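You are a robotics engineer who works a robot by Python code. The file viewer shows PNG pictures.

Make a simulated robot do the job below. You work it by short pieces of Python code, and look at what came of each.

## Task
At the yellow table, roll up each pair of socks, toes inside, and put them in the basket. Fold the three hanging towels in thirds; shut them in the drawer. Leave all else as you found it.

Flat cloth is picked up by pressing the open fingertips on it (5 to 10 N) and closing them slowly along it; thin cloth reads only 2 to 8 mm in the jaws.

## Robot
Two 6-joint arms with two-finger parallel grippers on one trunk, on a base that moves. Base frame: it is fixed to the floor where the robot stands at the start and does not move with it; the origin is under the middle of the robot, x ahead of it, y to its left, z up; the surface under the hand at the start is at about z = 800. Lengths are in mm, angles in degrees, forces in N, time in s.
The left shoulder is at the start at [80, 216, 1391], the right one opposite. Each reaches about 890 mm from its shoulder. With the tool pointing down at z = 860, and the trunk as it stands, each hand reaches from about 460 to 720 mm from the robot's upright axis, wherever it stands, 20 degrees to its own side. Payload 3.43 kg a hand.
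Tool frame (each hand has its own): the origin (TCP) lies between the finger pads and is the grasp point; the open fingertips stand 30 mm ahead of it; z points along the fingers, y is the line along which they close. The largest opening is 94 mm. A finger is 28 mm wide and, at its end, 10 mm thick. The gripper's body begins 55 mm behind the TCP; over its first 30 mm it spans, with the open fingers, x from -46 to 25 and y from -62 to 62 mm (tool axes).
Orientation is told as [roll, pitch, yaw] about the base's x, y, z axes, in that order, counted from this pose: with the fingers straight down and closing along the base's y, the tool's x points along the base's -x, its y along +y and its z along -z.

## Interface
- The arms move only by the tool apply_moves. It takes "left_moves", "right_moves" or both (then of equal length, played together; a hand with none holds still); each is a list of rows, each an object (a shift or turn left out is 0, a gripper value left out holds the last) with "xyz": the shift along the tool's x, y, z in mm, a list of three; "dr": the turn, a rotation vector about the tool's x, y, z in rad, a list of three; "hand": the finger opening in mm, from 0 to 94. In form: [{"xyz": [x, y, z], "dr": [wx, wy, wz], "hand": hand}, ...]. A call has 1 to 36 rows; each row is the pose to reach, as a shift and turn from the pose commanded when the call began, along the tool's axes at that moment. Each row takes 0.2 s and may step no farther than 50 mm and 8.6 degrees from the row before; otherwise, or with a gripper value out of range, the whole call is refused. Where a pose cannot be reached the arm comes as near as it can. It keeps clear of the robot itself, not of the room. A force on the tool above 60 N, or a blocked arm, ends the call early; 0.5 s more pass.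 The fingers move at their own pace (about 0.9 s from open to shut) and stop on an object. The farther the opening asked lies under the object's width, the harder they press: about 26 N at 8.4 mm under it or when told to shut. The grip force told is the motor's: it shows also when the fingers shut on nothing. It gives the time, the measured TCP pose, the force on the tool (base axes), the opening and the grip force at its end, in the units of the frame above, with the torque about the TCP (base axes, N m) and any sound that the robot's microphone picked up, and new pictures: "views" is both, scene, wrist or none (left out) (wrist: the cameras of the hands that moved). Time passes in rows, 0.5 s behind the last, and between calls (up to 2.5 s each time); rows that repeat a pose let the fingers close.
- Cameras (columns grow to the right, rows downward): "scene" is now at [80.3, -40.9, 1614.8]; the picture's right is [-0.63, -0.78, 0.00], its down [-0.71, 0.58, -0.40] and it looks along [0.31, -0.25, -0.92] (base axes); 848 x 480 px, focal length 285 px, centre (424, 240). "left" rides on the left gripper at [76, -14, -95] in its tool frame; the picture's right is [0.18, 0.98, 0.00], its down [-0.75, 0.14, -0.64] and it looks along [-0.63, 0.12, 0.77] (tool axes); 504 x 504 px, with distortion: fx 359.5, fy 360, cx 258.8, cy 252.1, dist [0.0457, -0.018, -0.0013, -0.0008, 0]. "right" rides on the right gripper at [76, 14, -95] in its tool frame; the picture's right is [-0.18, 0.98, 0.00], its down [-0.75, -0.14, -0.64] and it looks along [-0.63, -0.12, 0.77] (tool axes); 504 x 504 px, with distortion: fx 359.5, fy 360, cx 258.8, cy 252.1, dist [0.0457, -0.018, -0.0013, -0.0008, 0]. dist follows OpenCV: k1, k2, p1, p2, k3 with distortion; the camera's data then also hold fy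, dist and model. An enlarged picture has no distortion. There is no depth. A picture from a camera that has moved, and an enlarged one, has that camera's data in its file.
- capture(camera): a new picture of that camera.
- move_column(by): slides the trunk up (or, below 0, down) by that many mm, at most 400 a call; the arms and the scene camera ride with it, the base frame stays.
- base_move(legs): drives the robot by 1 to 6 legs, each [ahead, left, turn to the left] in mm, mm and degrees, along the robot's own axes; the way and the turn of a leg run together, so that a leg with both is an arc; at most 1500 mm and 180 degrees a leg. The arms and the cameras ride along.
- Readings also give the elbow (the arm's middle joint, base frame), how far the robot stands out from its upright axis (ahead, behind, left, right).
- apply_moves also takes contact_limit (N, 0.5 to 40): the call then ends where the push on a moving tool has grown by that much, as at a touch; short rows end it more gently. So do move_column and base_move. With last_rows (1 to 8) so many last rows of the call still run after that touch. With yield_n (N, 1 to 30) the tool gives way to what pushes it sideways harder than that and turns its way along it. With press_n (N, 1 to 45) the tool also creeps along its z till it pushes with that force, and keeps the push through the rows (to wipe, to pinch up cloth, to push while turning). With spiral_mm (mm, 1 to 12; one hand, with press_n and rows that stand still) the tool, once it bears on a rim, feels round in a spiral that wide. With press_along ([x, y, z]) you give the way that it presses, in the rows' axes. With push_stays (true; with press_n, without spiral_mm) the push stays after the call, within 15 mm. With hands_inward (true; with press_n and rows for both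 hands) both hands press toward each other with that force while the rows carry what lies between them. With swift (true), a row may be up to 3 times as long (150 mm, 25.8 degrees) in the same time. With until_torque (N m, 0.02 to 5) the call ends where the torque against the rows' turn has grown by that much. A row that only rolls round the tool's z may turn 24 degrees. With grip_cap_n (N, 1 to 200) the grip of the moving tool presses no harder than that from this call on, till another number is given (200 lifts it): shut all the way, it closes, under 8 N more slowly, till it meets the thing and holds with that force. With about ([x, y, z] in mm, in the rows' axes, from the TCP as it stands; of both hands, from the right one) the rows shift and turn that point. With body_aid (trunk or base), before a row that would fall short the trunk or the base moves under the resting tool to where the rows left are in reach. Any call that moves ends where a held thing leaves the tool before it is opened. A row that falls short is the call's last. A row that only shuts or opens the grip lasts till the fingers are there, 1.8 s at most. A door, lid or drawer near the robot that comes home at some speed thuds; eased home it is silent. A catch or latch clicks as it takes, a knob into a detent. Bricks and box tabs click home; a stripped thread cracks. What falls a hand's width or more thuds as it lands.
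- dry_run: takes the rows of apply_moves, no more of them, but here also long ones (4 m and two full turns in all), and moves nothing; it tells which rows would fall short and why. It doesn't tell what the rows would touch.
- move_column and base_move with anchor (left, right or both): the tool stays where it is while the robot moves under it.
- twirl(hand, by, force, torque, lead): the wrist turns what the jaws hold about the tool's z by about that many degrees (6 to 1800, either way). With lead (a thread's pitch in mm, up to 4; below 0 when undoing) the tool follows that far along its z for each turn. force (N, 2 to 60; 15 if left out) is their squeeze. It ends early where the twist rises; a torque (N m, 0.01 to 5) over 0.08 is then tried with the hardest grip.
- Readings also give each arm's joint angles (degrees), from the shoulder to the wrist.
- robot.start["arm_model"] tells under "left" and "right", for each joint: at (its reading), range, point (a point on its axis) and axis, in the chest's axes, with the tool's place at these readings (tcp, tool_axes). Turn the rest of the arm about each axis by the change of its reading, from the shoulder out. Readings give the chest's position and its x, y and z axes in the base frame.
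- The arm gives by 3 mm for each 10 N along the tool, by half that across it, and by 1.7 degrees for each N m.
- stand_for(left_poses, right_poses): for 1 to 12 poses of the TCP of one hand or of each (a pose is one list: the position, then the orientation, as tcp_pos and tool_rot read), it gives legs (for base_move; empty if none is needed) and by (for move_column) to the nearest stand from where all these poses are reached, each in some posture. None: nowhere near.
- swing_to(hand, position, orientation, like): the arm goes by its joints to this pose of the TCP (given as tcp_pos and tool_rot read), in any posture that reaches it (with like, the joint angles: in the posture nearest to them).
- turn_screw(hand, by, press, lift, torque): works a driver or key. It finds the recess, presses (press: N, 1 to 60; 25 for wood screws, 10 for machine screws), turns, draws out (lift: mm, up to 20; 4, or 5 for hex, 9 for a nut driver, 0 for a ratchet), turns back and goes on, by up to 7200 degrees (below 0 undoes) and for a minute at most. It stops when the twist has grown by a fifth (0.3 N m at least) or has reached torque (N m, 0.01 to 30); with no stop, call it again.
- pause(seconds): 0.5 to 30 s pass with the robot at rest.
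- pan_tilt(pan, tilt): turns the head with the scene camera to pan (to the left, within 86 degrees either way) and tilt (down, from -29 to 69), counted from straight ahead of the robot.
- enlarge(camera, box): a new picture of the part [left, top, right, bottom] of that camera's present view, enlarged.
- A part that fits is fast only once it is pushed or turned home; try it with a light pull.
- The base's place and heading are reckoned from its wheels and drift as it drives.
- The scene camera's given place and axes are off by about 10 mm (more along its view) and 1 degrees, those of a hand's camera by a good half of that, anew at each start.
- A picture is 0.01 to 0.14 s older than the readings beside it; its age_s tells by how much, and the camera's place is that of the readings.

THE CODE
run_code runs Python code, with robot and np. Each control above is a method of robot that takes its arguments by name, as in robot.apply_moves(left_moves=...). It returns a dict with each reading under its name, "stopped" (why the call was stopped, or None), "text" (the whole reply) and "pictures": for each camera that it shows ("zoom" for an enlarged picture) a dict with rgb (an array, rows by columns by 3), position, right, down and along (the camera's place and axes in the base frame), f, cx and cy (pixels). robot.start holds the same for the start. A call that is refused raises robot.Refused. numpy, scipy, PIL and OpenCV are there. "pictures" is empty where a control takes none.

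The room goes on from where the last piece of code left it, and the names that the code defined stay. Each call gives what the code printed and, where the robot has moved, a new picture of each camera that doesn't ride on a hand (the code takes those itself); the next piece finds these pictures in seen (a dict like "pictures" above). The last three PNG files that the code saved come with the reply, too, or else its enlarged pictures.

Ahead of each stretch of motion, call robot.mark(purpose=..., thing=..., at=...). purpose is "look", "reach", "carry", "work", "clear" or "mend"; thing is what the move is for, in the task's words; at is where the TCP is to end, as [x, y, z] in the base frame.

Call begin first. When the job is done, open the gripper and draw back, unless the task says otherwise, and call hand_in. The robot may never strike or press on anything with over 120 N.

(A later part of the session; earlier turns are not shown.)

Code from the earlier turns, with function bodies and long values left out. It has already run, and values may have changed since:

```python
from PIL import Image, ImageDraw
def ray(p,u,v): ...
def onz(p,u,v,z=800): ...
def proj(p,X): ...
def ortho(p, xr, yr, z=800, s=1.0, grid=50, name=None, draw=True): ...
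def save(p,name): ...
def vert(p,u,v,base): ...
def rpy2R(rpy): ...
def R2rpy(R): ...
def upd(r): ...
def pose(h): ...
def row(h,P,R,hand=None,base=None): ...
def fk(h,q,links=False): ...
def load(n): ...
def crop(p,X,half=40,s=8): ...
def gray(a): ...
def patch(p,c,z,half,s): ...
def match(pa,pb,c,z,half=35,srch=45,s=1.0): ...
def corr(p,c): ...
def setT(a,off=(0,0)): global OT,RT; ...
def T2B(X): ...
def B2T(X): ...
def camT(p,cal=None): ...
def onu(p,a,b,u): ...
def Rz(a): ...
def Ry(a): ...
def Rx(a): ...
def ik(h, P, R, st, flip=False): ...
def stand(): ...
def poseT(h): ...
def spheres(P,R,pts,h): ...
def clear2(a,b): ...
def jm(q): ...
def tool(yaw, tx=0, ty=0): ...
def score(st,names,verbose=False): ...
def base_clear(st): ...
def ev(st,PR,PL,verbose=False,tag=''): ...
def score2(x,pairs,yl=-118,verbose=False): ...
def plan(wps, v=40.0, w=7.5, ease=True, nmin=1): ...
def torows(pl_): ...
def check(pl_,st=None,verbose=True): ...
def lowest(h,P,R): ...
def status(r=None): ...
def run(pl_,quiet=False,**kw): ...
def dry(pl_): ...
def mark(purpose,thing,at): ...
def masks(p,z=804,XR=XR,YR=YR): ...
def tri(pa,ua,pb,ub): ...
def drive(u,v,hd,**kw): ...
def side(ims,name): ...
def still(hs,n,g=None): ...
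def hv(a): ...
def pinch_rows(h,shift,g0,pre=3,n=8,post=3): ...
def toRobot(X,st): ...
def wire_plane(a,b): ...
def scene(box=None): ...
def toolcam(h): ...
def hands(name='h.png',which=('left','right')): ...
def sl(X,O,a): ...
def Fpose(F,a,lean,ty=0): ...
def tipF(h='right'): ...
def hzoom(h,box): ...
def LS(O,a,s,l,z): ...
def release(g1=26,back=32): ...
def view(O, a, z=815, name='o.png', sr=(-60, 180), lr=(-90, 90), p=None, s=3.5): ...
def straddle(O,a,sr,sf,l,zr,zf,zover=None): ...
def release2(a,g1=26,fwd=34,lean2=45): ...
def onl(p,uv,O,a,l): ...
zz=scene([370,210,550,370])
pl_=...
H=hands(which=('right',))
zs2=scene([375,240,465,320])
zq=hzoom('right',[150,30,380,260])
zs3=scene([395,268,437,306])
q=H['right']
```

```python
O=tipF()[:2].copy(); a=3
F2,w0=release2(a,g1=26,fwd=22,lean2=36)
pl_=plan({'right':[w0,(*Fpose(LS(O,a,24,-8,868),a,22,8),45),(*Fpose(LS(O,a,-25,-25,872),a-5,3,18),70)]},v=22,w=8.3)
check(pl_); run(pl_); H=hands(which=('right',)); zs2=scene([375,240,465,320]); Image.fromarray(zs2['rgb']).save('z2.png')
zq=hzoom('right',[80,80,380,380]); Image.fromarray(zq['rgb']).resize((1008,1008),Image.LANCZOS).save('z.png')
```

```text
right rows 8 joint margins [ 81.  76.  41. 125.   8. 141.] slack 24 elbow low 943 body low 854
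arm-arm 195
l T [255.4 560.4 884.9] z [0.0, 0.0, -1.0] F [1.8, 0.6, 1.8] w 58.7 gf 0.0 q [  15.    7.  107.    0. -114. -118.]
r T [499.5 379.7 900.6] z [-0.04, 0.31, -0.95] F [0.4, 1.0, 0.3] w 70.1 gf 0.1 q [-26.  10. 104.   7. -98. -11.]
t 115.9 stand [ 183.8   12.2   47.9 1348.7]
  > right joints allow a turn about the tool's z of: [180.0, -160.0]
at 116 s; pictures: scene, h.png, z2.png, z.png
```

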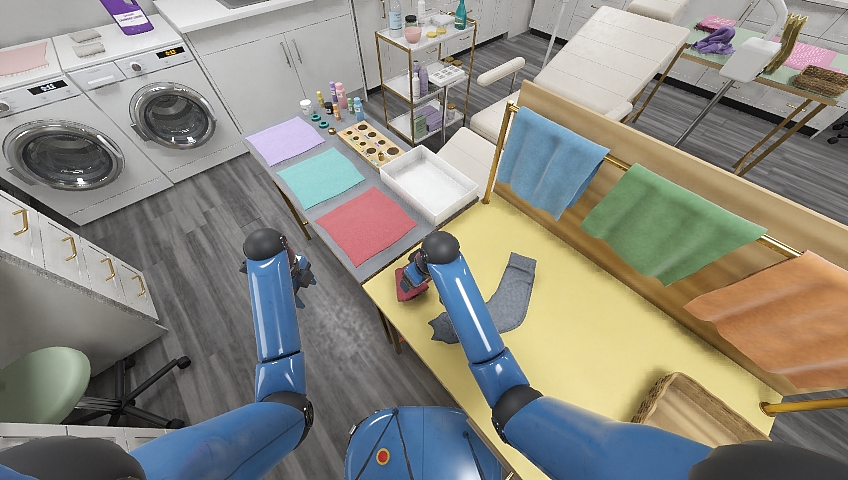

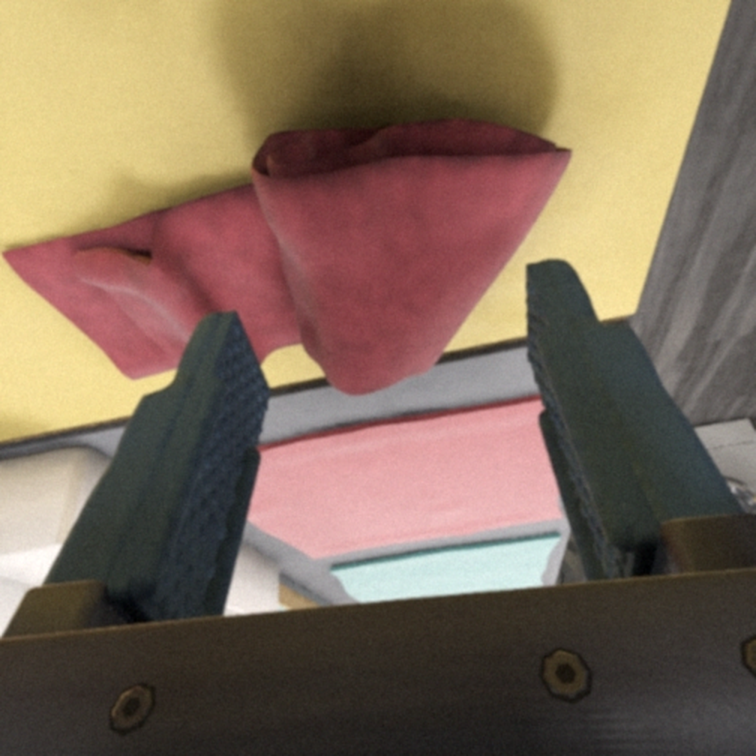

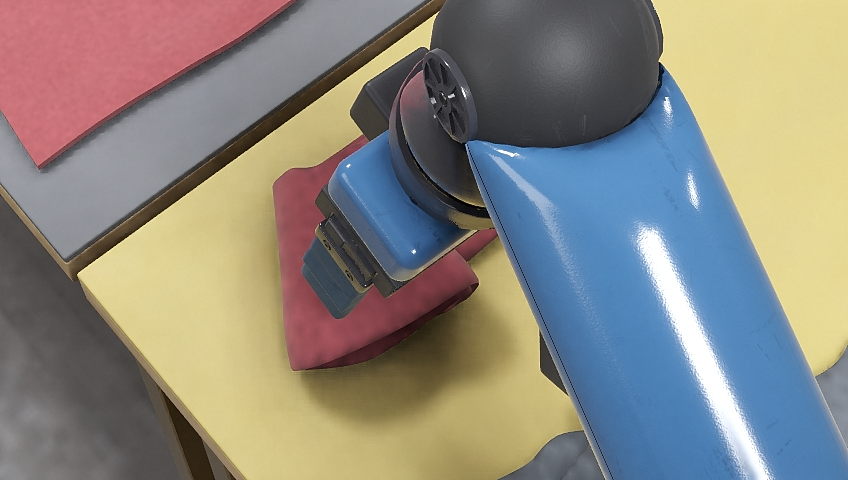

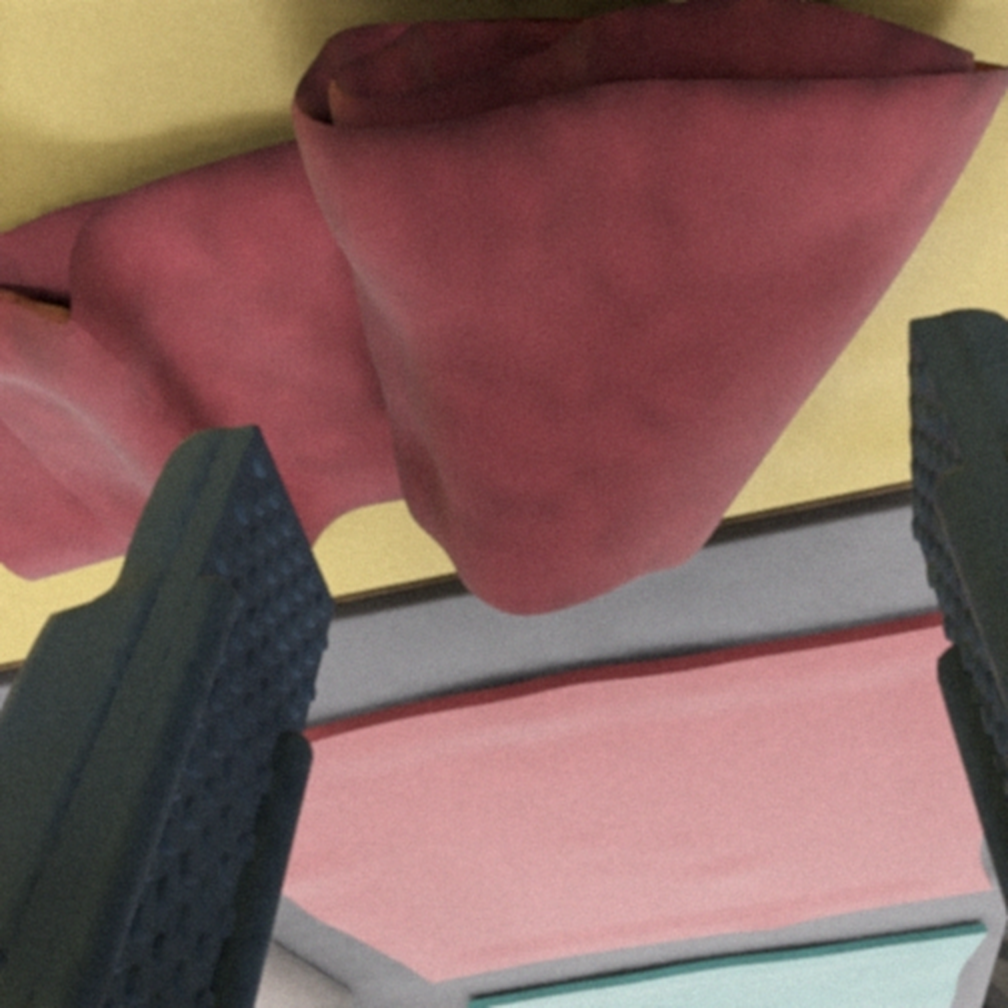

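```python
def bright(p,name,g=0.55,size=None):
    a_=(255*(p['rgb']/255.)**g).astype(np.uint8); im=Image.fromarray(a_)
    if size: im=im.resize(size,Image.LANCZOS)
    im.save(name)
zq=hzoom('right',[160,40,290,170]); bright(zq,'z.png',size=(900,900))
zs3=scene([392,275,432,307]); bright(zs3,'z2.png')
q=H['right']
print('rear near',tri(q,np.array([571,151])/1.5,zs2,(293,371)))
print('front near',tri(q,np.array([252,165])/1.5,zs2,(478,283)))
view([500,410],0,z=825,sr=(-100,160),lr=(-90,90))
```

```text
rear near (array([433.8, 386.5, 821.8]), np.float64(2.12329033269945))
front near (array([520.1, 355.4, 838.9]), np.float64(1.5437586609820004))
at 116 s; pictures: z.png, z2.png, o.png
```

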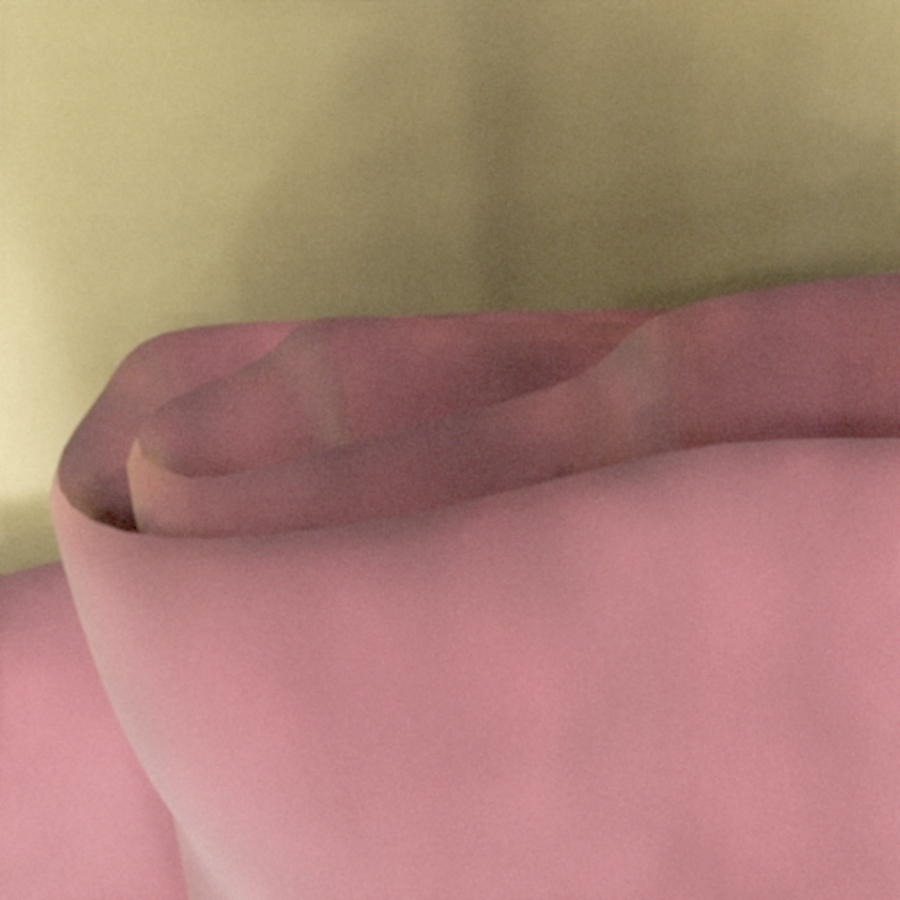

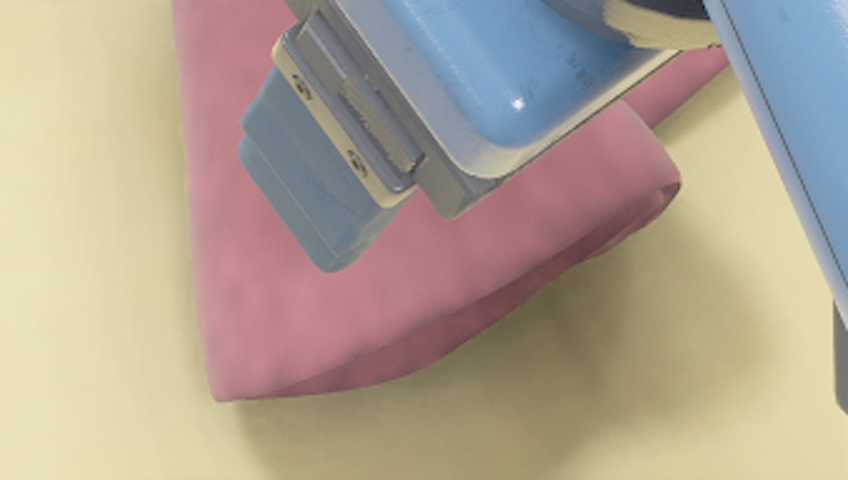

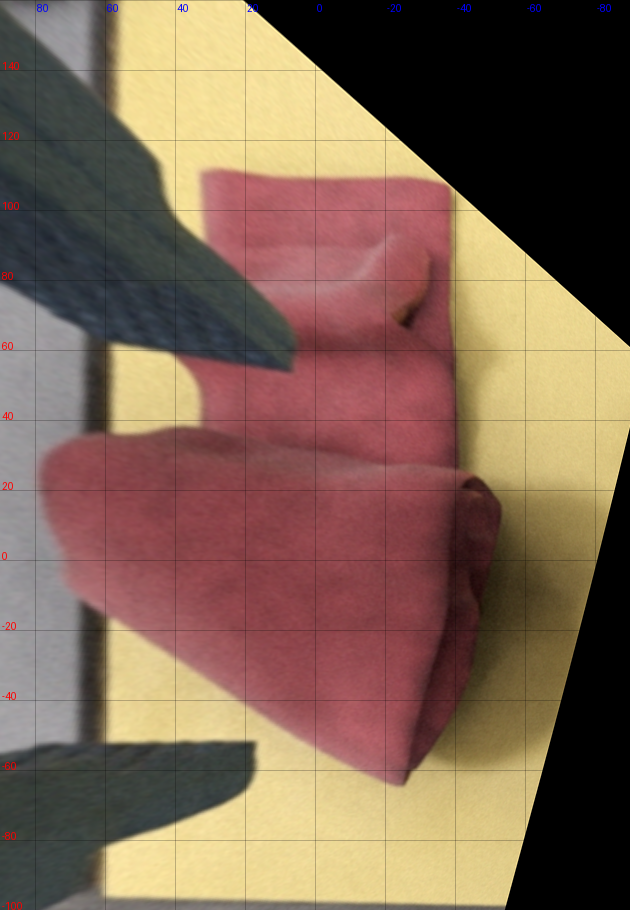

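```python
print('far rear',tri(H['right'],np.array([432,368])/1.5,zs2,(276,180)))
O=np.array([452,412.]); a=-20
mark('work','red socks',LS(O,a,28,0,838))
run(plan({'right':[straddle(O,a,-11,35,0,803,813,846),straddle(O,a,-11,35,0,803,813)]},v=22),quiet=True)
L=[straddle(O,a,sr,35,0,803.5,zf) for sr,zf in((-4,812.5),(3,812),(10,811),(16,810.5),(21,810))]
P,R,_=straddle(O,a,26,35,0,804.5,809.5); L+=[(P,R,0)]*4
run({'right':L}); H=hands(which=('right',))
```

```text
far rear (array([487.5, 462.8, 835.4]), np.float64(3.3233110218002233))
l T [254.4 559.8 885.3] z [0.0, 0.0, -1.0] F [1.4, 0.0, 1.8] w 58.7 gf 0.0 q [  15.    7.  107.    0. -114. -118.]
r T [471.4 405.  838.2] z [0.25, -0.08, -0.96] F [-4.1, 3.2, 10.8] w 7.8 gf 25.9 q [ -39.   23.   74.  -15. -101.   15.]
t 119.7 stand [ 182.4   11.3   47.9 1348.7]
  > left_mean force: [1.36, 0.09, 1.87]
  > right_mean force: [-3.87, 3.33, 10.45]
  > right joints allow a turn about the tool's z of: [150.0, -180.0]
at 120 s; pictures: scene, h.png
```

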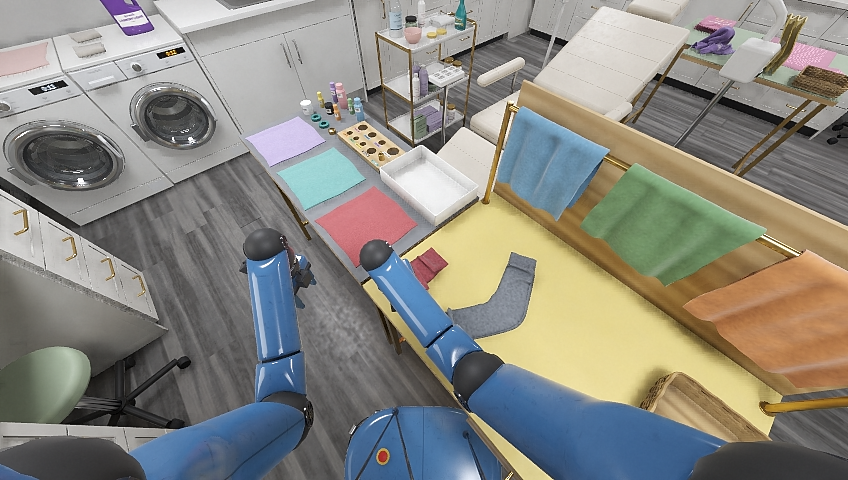

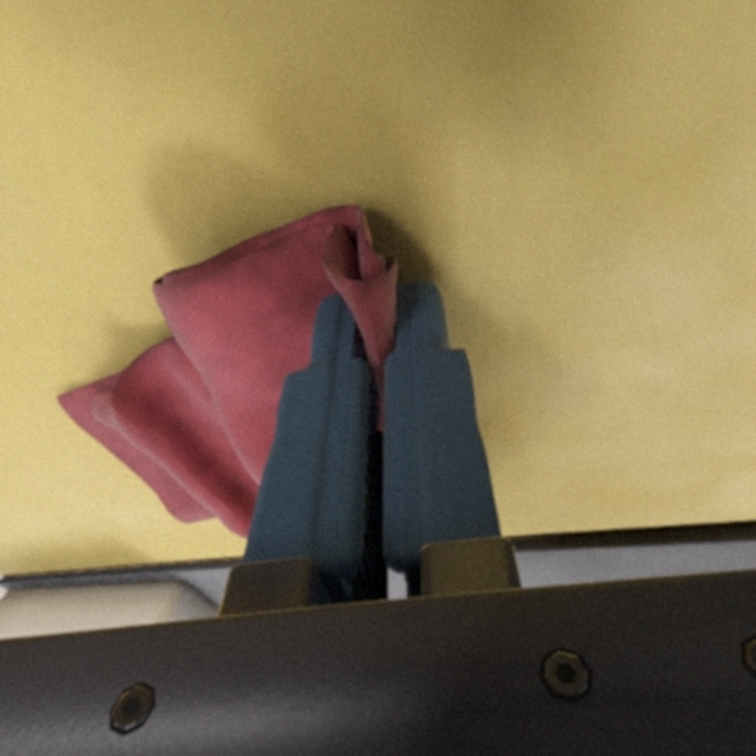

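```python
F0=tipF(); print(F0)
pl_=plan({'right':[(*Fpose([474,404,817],-26,-13),0),(*Fpose([452,418,817],-63,-10),0)]},v=14,w=6)
check(pl_); run(pl_); H=hands(which=('right',)); F0=tipF(); view(F0,-42,z=812,sr=(-40,200),lr=(-70,120))
```

```text
[478.9 402.5 809.3]
right rows 9 joint margins [ 68.  90.  65. 150.  10. 114.] slack 74 elbow low 977 body low 881
arm-arm 110
l T [255.4 560.2 885. ] z [0.0, 0.0, -1.0] F [2.0, -1.3, 1.6] w 58.7 gf 0.1 q [  15.    7.  107.    0. -114. -118.]
r T [451.  421.1 842.7] z [0.08, -0.17, -0.98] F [0.7, -0.2, 1.3] w 7.4 gf 24.7 q [ -38.   30.   66.   -5. -105.   58.]
t 121.8 stand [ 183.8   11.9   47.9 1348.7]
  > right joints allow a turn about the tool's z of: [110.0, -230.0]
at 122 s; pictures: scene, h.png, o.png
```

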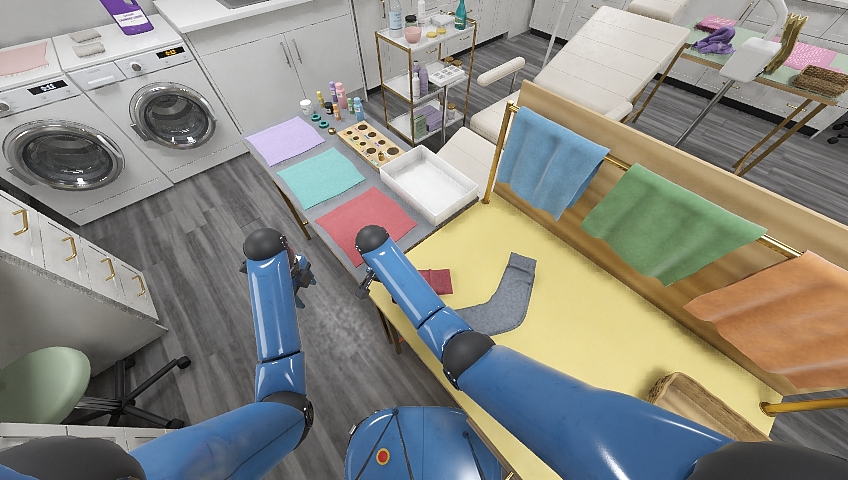

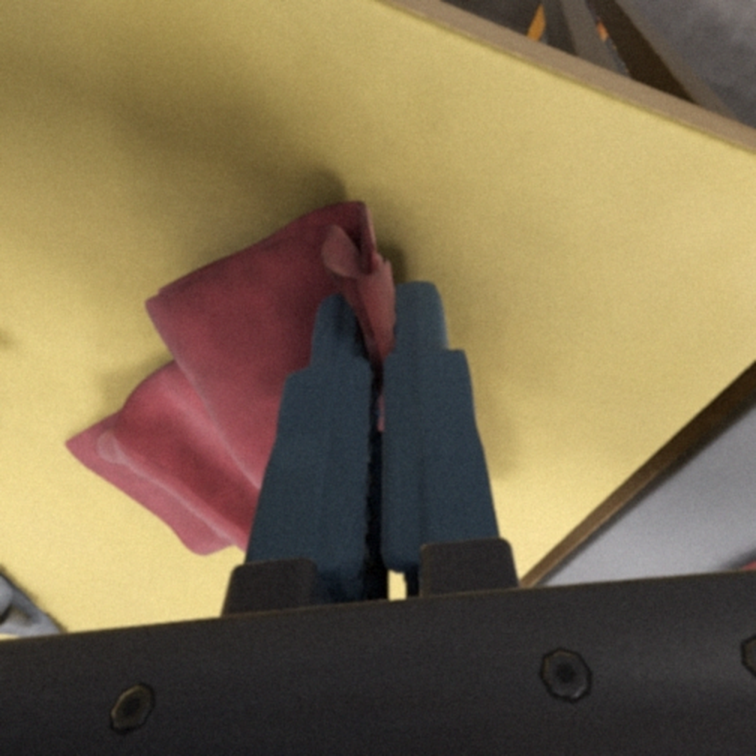

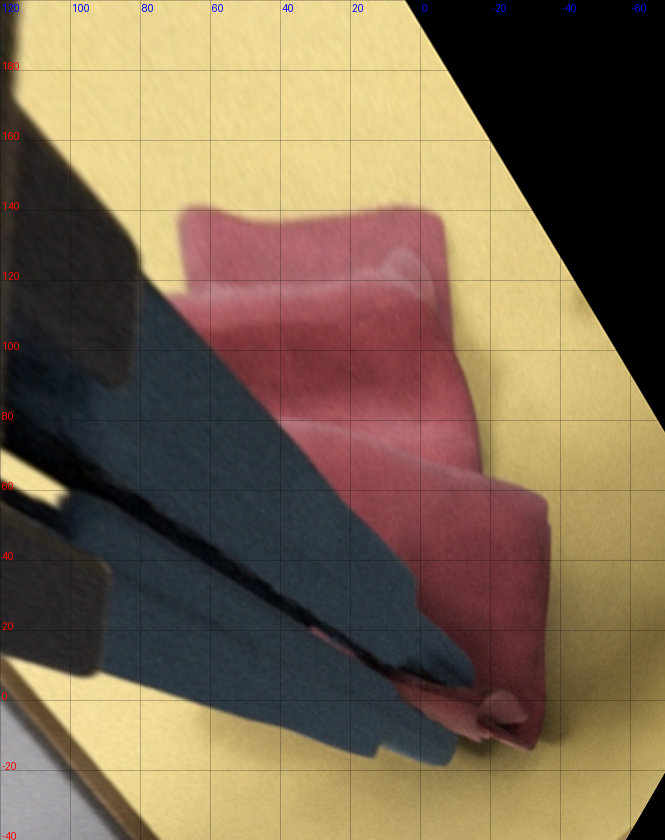

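```python
O=F0[:2].copy(); b=-42
wp=[(3,0,836,-61,2),(18,2,860,-56,18),(50,5,872,-48,36),(85,8,866,-40,50),(112,10,848,-35,58),(122,11,834,-33,62)]
pl_=plan({'right':[(*Fpose(LS(O,b,s,l,z),hd,ln),0) for s,l,z,hd,ln in wp]},v=15)
check(pl_); run(pl_); H=hands(which=('right',)); zs2=scene([375,240,465,320]); Image.fromarray(zs2['rgb']).save('z2.png')
```

```text
right rows 15 joint margins [ 70.  75.  47. 104.  10. 115.] slack 81 elbow low 941 body low 819
arm-arm 115
l T [255.5 560.4 884.8] z [0.0, 0.0, -1.0] F [1.6, -0.6, 1.3] w 58.7 gf 0.0 q [  15.    7.  107.    0. -114. -118.]
r T [573.5 327.8 846.7] z [-0.74, 0.49, -0.46] F [-1.9, -1.0, 3.6] w 6.9 gf 23.0 q [   5.   16.   69.   61. -100.  -12.]
t 125.6 stand [ 183.9   12.2   47.9 1348.7]
  > right joints allow a turn about the tool's z of: [180.0, -160.0]
at 126 s; pictures: scene, h.png, z2.png
```

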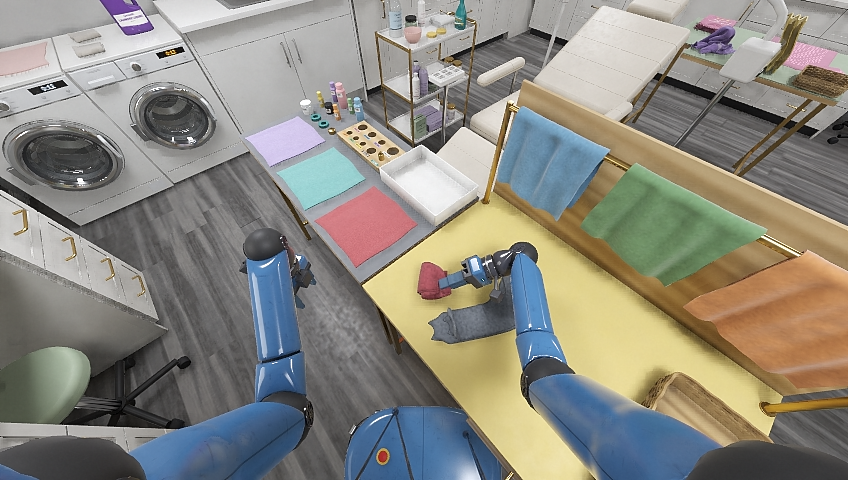

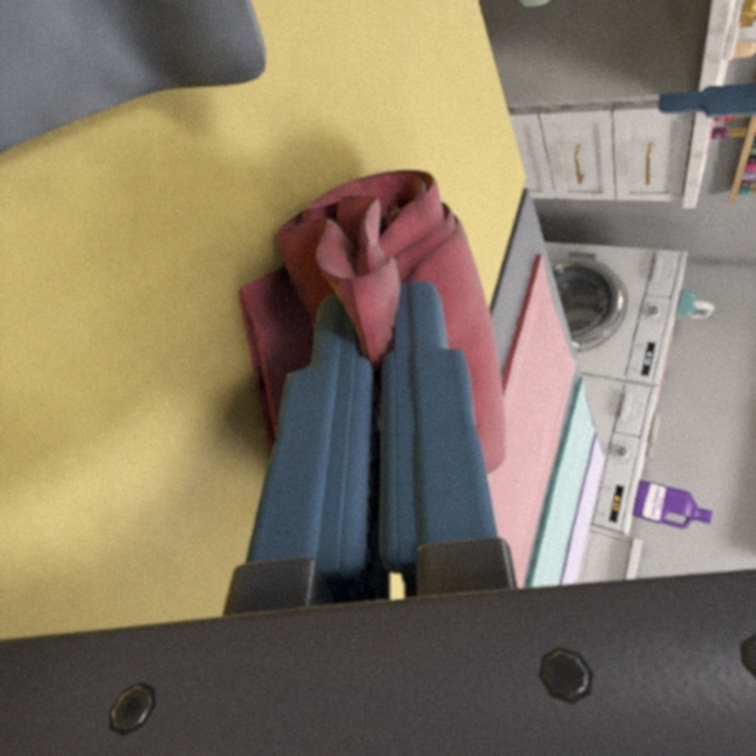

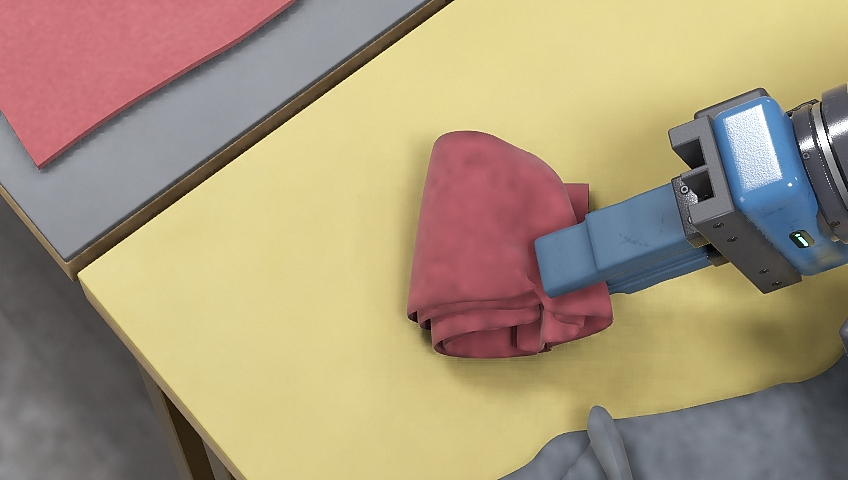

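```python
zs3=scene([412,258,456,304]); bright(zs3,'z.png',g=0.7)
O=tipF()[:2].copy(); a=-33
F2,w0=release2(a,g1=26,fwd=28,lean2=48)
pl_=plan({'right':[w0,(*Fpose(LS(O,a,30,0,872),a-3,25,4),60),(*Fpose(LS(O,a,-18,12,882),-43,0,12),94)]},v=22,w=8.3)
check(pl_); run(pl_); H=hands(which=('right',)); view(O,-42,z=825,sr=(-110,90),lr=(-80,120))
```

```text
right rows 10 joint margins [ 81.  76.  41. 107.   9. 147.] slack 96 elbow low 943 body low 832
arm-arm 218
l T [255.4 560.4 884.8] z [0.0, 0.0, -1.0] F [1.9, -0.5, 1.2] w 58.7 gf 0.0 q [  15.    7.  107.   -0. -114. -118.]
r T [539.1 358.1 912.3] z [0.14, 0.15, -0.98] F [0.1, -0.3, 0.4] w 93.9 gf 0.0 q [ -26.   13.  104.   -5. -106.   25.]
t 129.1 stand [ 183.8   12.2   47.9 1348.7]
  > right joints allow a turn about the tool's z of: [140.0, -190.0]
at 129 s; pictures: scene, z.png, h.png, o.png
```

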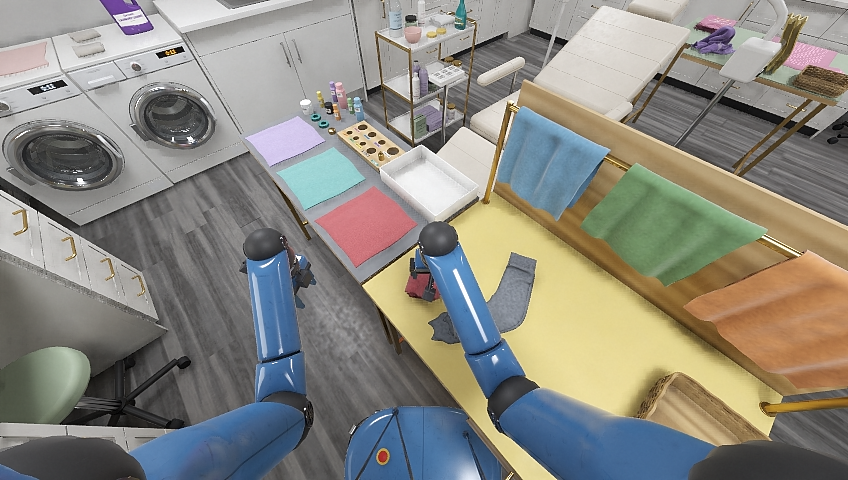

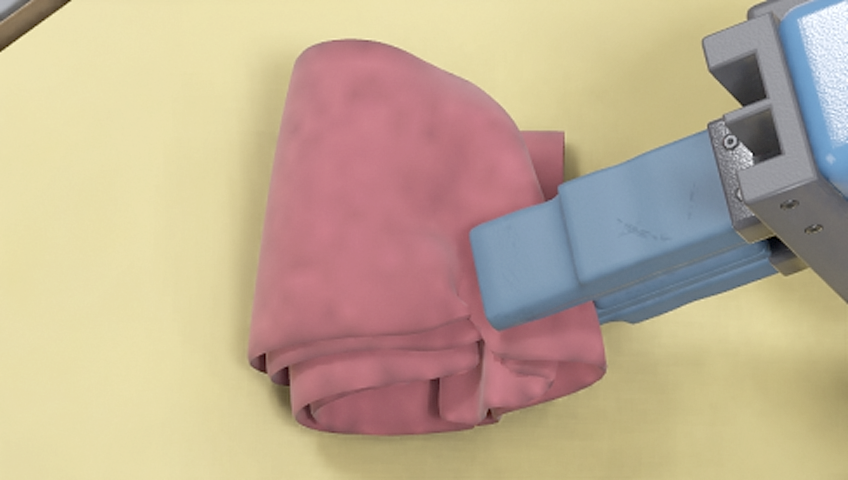

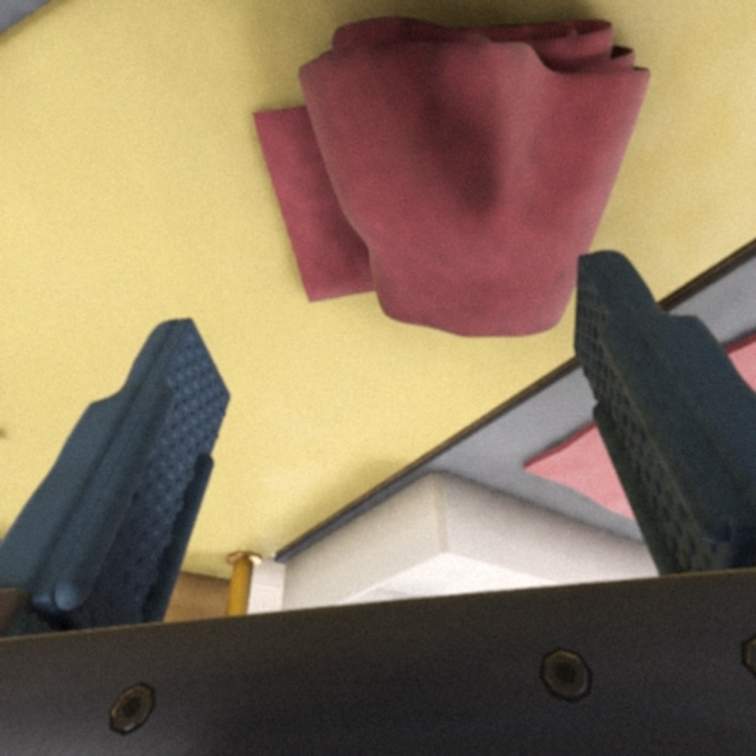

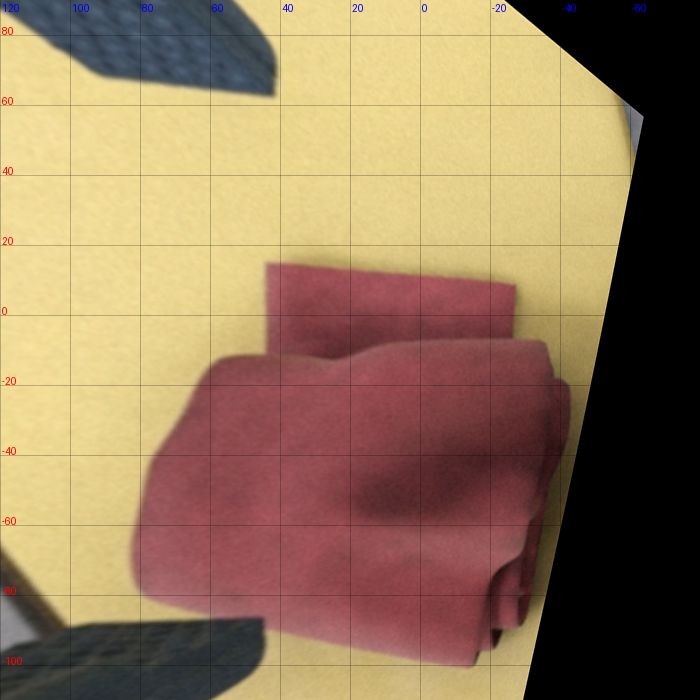

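```python
Hred=H
O=np.array([490,248.]); a=-30
mark('reach','grey socks, toes',LS(O,a,0,0,835))
pl_=plan({'right':[(*Fpose(LS(O,a,0,0,858),a,-3),90)]},v=30)
check(pl_); run(pl_); H=hands(which=('right',)); view(O,a,z=808,sr=(-80,120),lr=(-80,80))
```

```text
right rows 5 joint margins [ 79.  66.  31. 159.  -2. 149.] slack 214 elbow low 931 body low 939
arm-arm 223
l T [255.5 560.6 884.8] z [0.0, 0.0, -1.0] F [1.3, 0.4, 1.0] w 58.7 gf 0.0 q [  15.    7.  107.    0. -114. -118.]
r T [493.8 262.1 888.5] z [0.05, 0.0, -1.0] F [0.2, 1.3, 0.7] w 90.0 gf 0.1 q [ -28.    1.  115.   -3. -115.   16.]
t 130.6 stand [ 183.8   12.4   47.9 1348.7]
  > right hand out of reach, approached as far as the arm can: row 5 (row 5: joint 5 at its end (1 is at the shoulder); short by 14.0 mm and 2.0 degrees)
  > right joints allow a turn about the tool's z of: [150.0, -180.0]
at 131 s; pictures: scene, h.png, o.png
```

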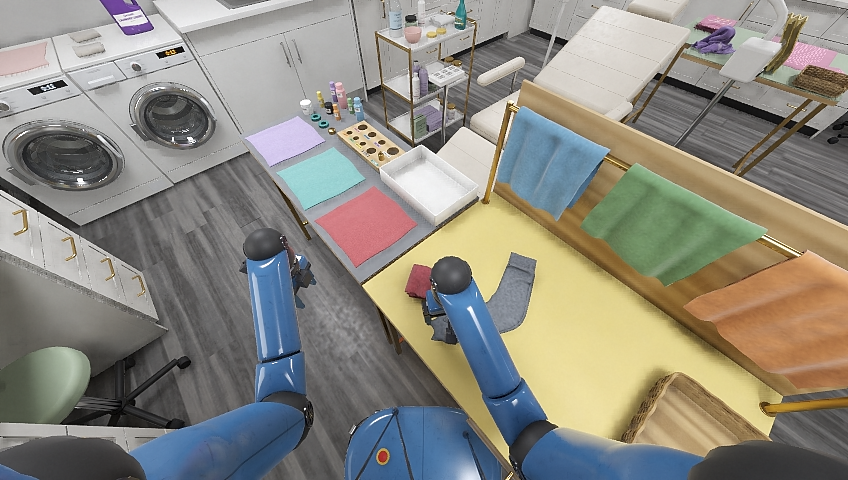

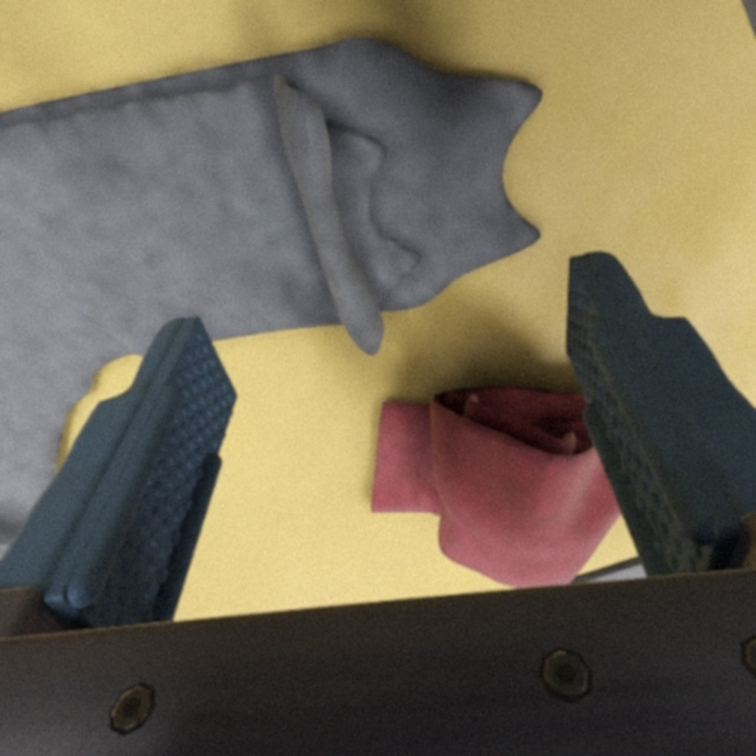

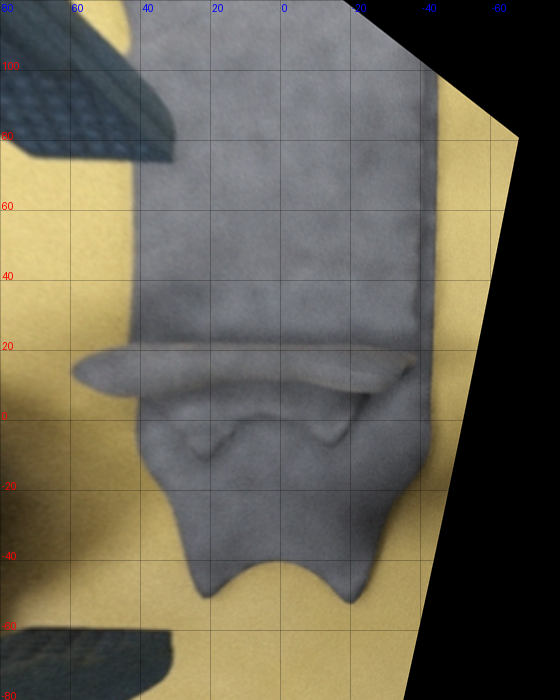

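```python
zq=hzoom('right',[240,240,430,400]); bright(zq,'z.png',size=(900,900))
def go(wps,v=22,w=7.5,quiet=False,force=False,**kw):
    pl_=plan(wps,v=v,w=w); d=robot.dry_run(**torows({h:L[:36] for h,L in pl_.items()}))['text']
    if not d.startswith('every') and not force:
        check(pl_); raise RuntimeError('not run: '+d[:300])
    return run(pl_,quiet=quiet,**kw)
go({'right':[(*Fpose(LS(O,a,-11,0,834),a,-3.5),74),(*Fpose(LS(O,a,-11,0,808),a,-4.2),74)]},v=20,quiet=True)
mark('work','grey socks, toes',LS(O,a,20,0,833))
F=tipF(); L=[(*Fpose(F,a,-4.2),74)]*4
for g,ln in((65,-4.4),(56,-4.8),(48,-5.2),(40,-5.8),(32,-6.5),(24,-7.5),(16,-8.5),(0,-9)):
    L.append((*Fpose(F+hv(a)*(74-max(g,10))/2,a,ln),g))
L+=[L[-1]]*3
r=run({'right':L},press_n=6); print(tipF())
H=hands(which=('right',))
```

```text
l T [254.9 560.2 885.1] z [0.0, 0.0, -1.0] F [1.3, 0.5, 1.1] w 58.7 gf 0.1 q [  15.    7.  107.    0. -114. -118.]
r T [505.4 239.6 832.8] z [0.13, -0.08, -0.99] F [-1.0, 1.3, 5.3] w 7.8 gf 25.8 q [ -28.   -2.  108.   -9. -108.   14.]
t 134.9 stand [ 183.2   11.9   47.9 1348.7]
  > left_mean force: [1.27, 0.47, 1.08]
  > right_mean force: [-1.06, 0.99, 4.43]
  > right joints allow a turn about the tool's z of: [150.0, -180.0]
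[509.3 237.3 803.1]
at 135 s; pictures: scene, z.png, h.png
```

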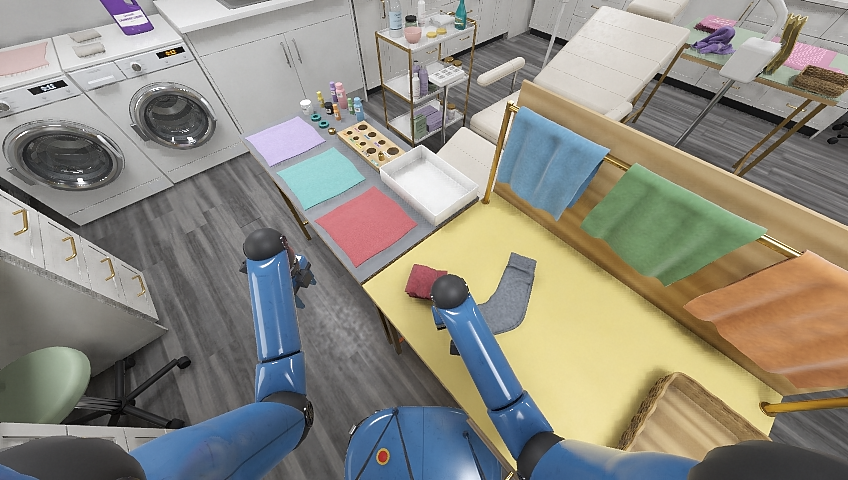

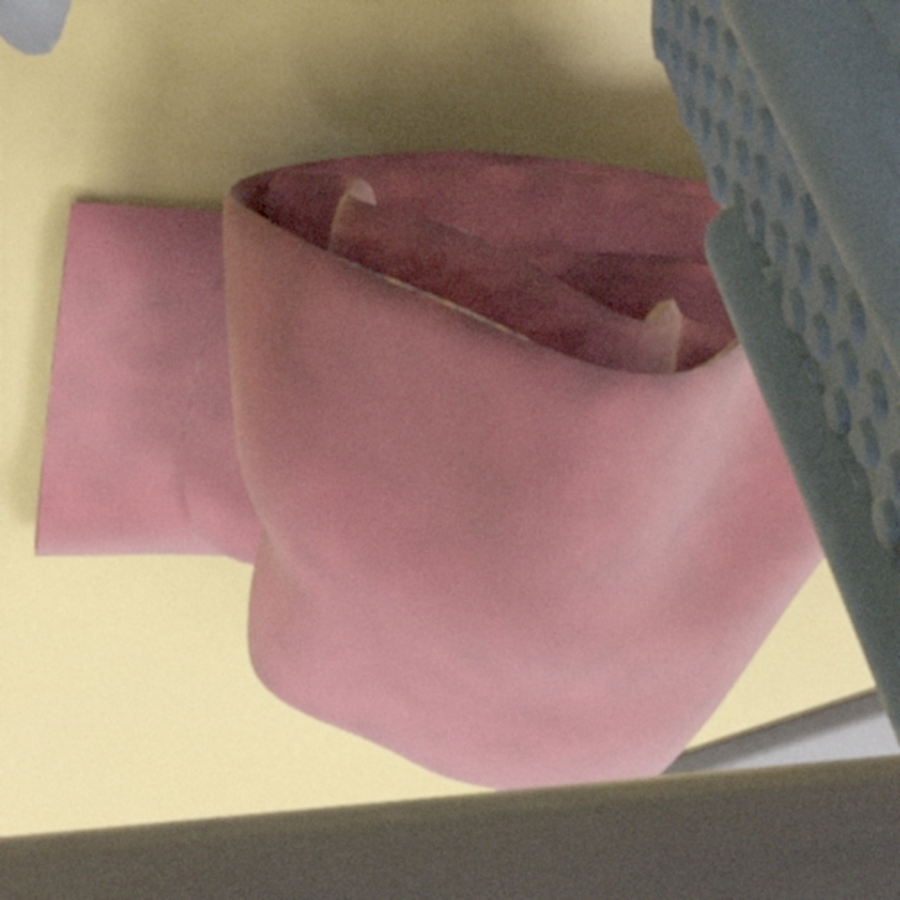

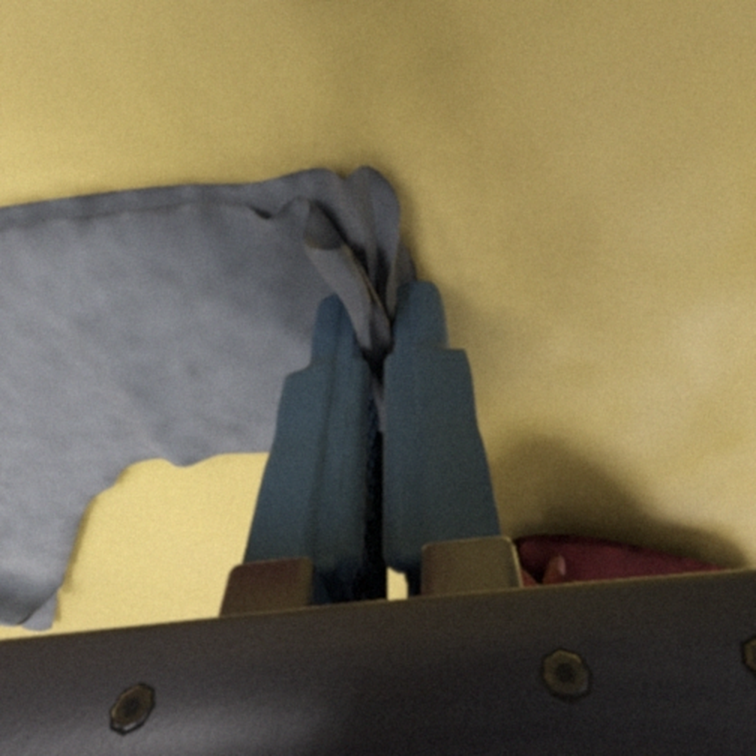

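```python
F0=tipF(); O=F0[:2].copy()
go({'right':[(*Fpose(LS(O,a,2,0,818),a,-3),0),(*Fpose(LS(O,a,15,0,838),a,16),0),(*Fpose(LS(O,a,40,0,838),a,36),0),(*Fpose(LS(O,a,57,0,823),a,44),0)]},v=15)
H=hands(which=('right',),name='h0.png')
print(sl(tipF(),O,a),tipF()[2])
L=[straddle(O,a,56,56+g*np.cos(np.radians(ln)),0,zr,zf) for g,ln,zr,zf in((16,38,828,813),(26,30,829,812),(37,22,829,812),(48,17,829,812),(58,15,829,812),(58,15,829,812))]
run({'right':L}); H=hands(which=('right',))
```

```text
l T [255.6 560.3 884.9] z [0.0, 0.0, -1.0] F [1.0, 0.8, 0.3] w 58.7 gf 0.1 q [  15.    7.  107.    0. -114. -118.]
r T [576.9 198.4 842.9] z [-0.59, 0.35, -0.73] F [-1.2, -0.7, 3.7] w 7.3 gf 26.4 q [  14.    1.   97.   42. -113.  -15.]
t 137.1 stand [ 184.    12.1   47.9 1348.7]
  > right joints allow a turn about the tool's z of: [180.0, -150.0]
[57.  0.] 821.1392991754836
Traceback (most recent call last):
  File "code74", line 7, in <module>
    run({'right':L}); H=hands(which=('right',))
    ~~~^^^^^^^^^^^^^
  File "code18", line 62, in run
    r=upd(robot.apply_moves(**torows(part),**kw))
          ~~~~~~~~~~~~~~~~~^^^^^^^^^^^^^^^^^^^^^
Refused: row 1 steps farther than a row can; nothing moved
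at 137 s; pictures: scene, h0.png
```

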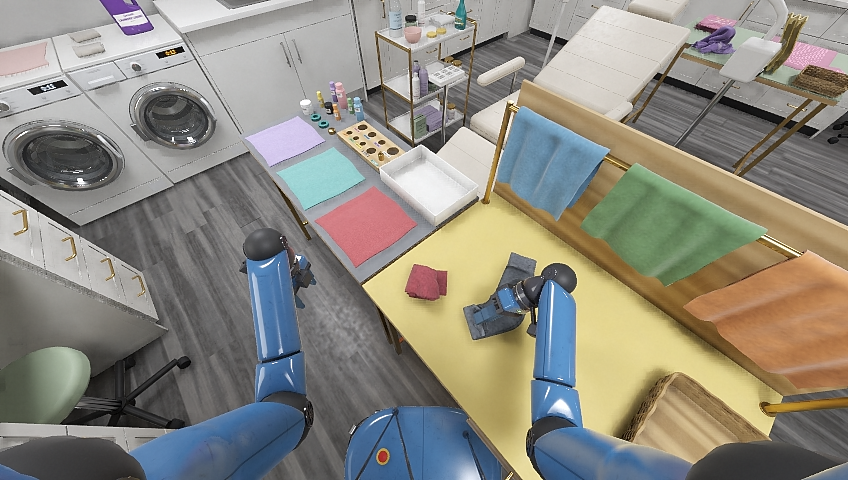

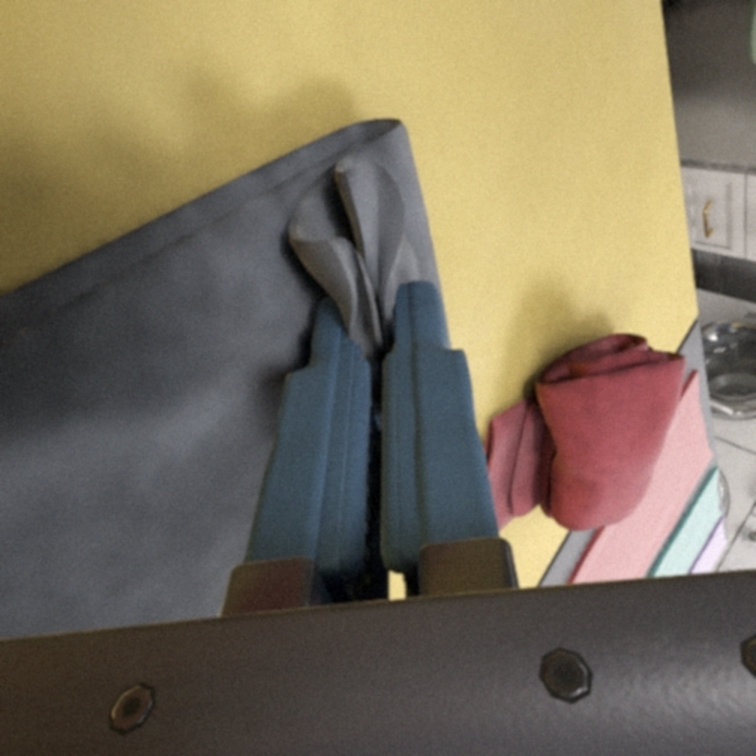

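```python
def byrear(O,a,s,l,g,ln,zf,ty=0):
    # rear pad tip at s; lowest corner of front finger at zf
    zr=zf+(g+10)*np.sin(np.radians(ln)); R=tool(a+90,ln,ty)
    F=LS(O,a,s,l,zr)-R[:,1]*g/2
    return F-30*R[:,2],R,g
L=[byrear(O,a,54.5,0,g,ln,811.5) for g,ln in((15,37),(26,29.5),(37,22.5),(48,17),(58,15),(58,15))]
run({'right':L}); H=hands(which=('right',))
```

```text
l T [255.2 560.3 885. ] z [0.0, 0.0, -1.0] F [1.1, 0.9, 0.4] w 58.7 gf 0.1 q [  15.    7.  107.    0. -114. -118.]
r T [587.2 191.9 850.2] z [-0.23, 0.13, -0.97] F [-1.9, 1.4, 0.9] w 57.5 gf 0.1 q [   3.   -2.  110.   16. -111.   -9.]
t 138.3 stand [ 183.6   12.    47.9 1348.7]
  > right joints allow a turn about the tool's z of: [180.0, -160.0]
at 138 s; pictures: scene, h.png
```

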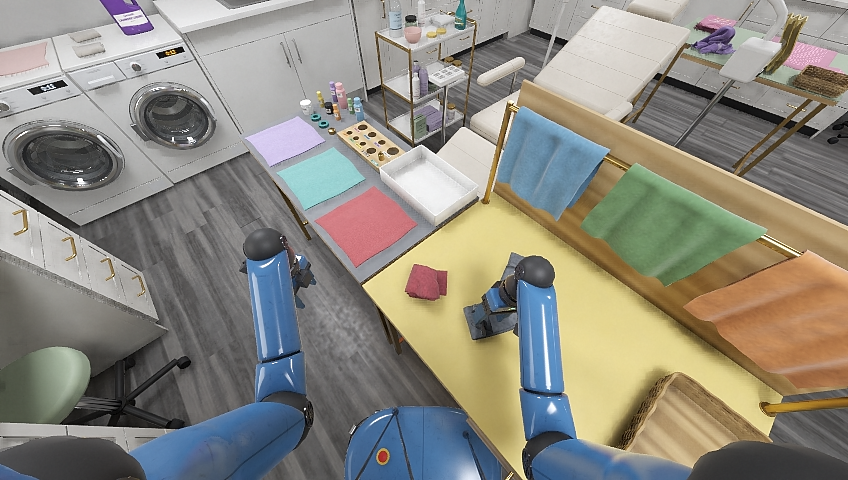

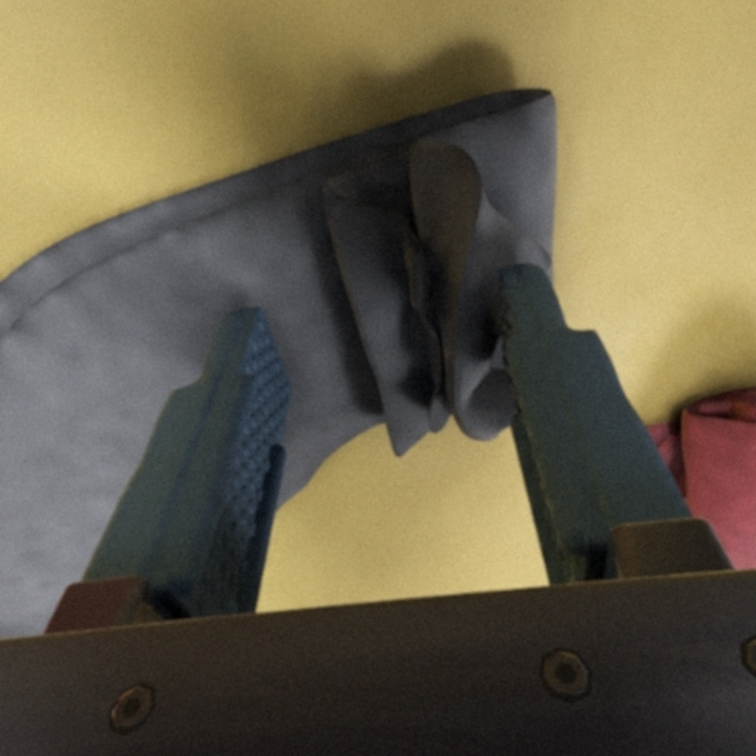

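```python
go({'right':[(*Fpose(LS(O,a,78,0,848),a,10,5),54),(*Fpose(LS(O,a,45,0,846),a,-8,4),42)]},v=20)
H=hands(which=('right',)); view(O,a,z=815,sr=(-20,180),lr=(-80,80))
```

```text
l T [255.5 560.1 885. ] z [0.0, 0.0, -1.0] F [0.8, 0.2, 1.4] w 58.7 gf 0.1 q [  15.    7.  107.    0. -114. -118.]
r T [543.8 214.8 876. ] z [0.16, -0.01, -0.99] F [0.3, -0.2, 1.0] w 43.7 gf 0.0 q [ -21.   -5.  119.   -9. -110.    5.]
t 140.0 stand [ 183.9   11.8   47.9 1348.7]
  > right joints allow a turn about the tool's z of: [160.0, -170.0]
at 140 s; pictures: scene, h.png, o.png
```

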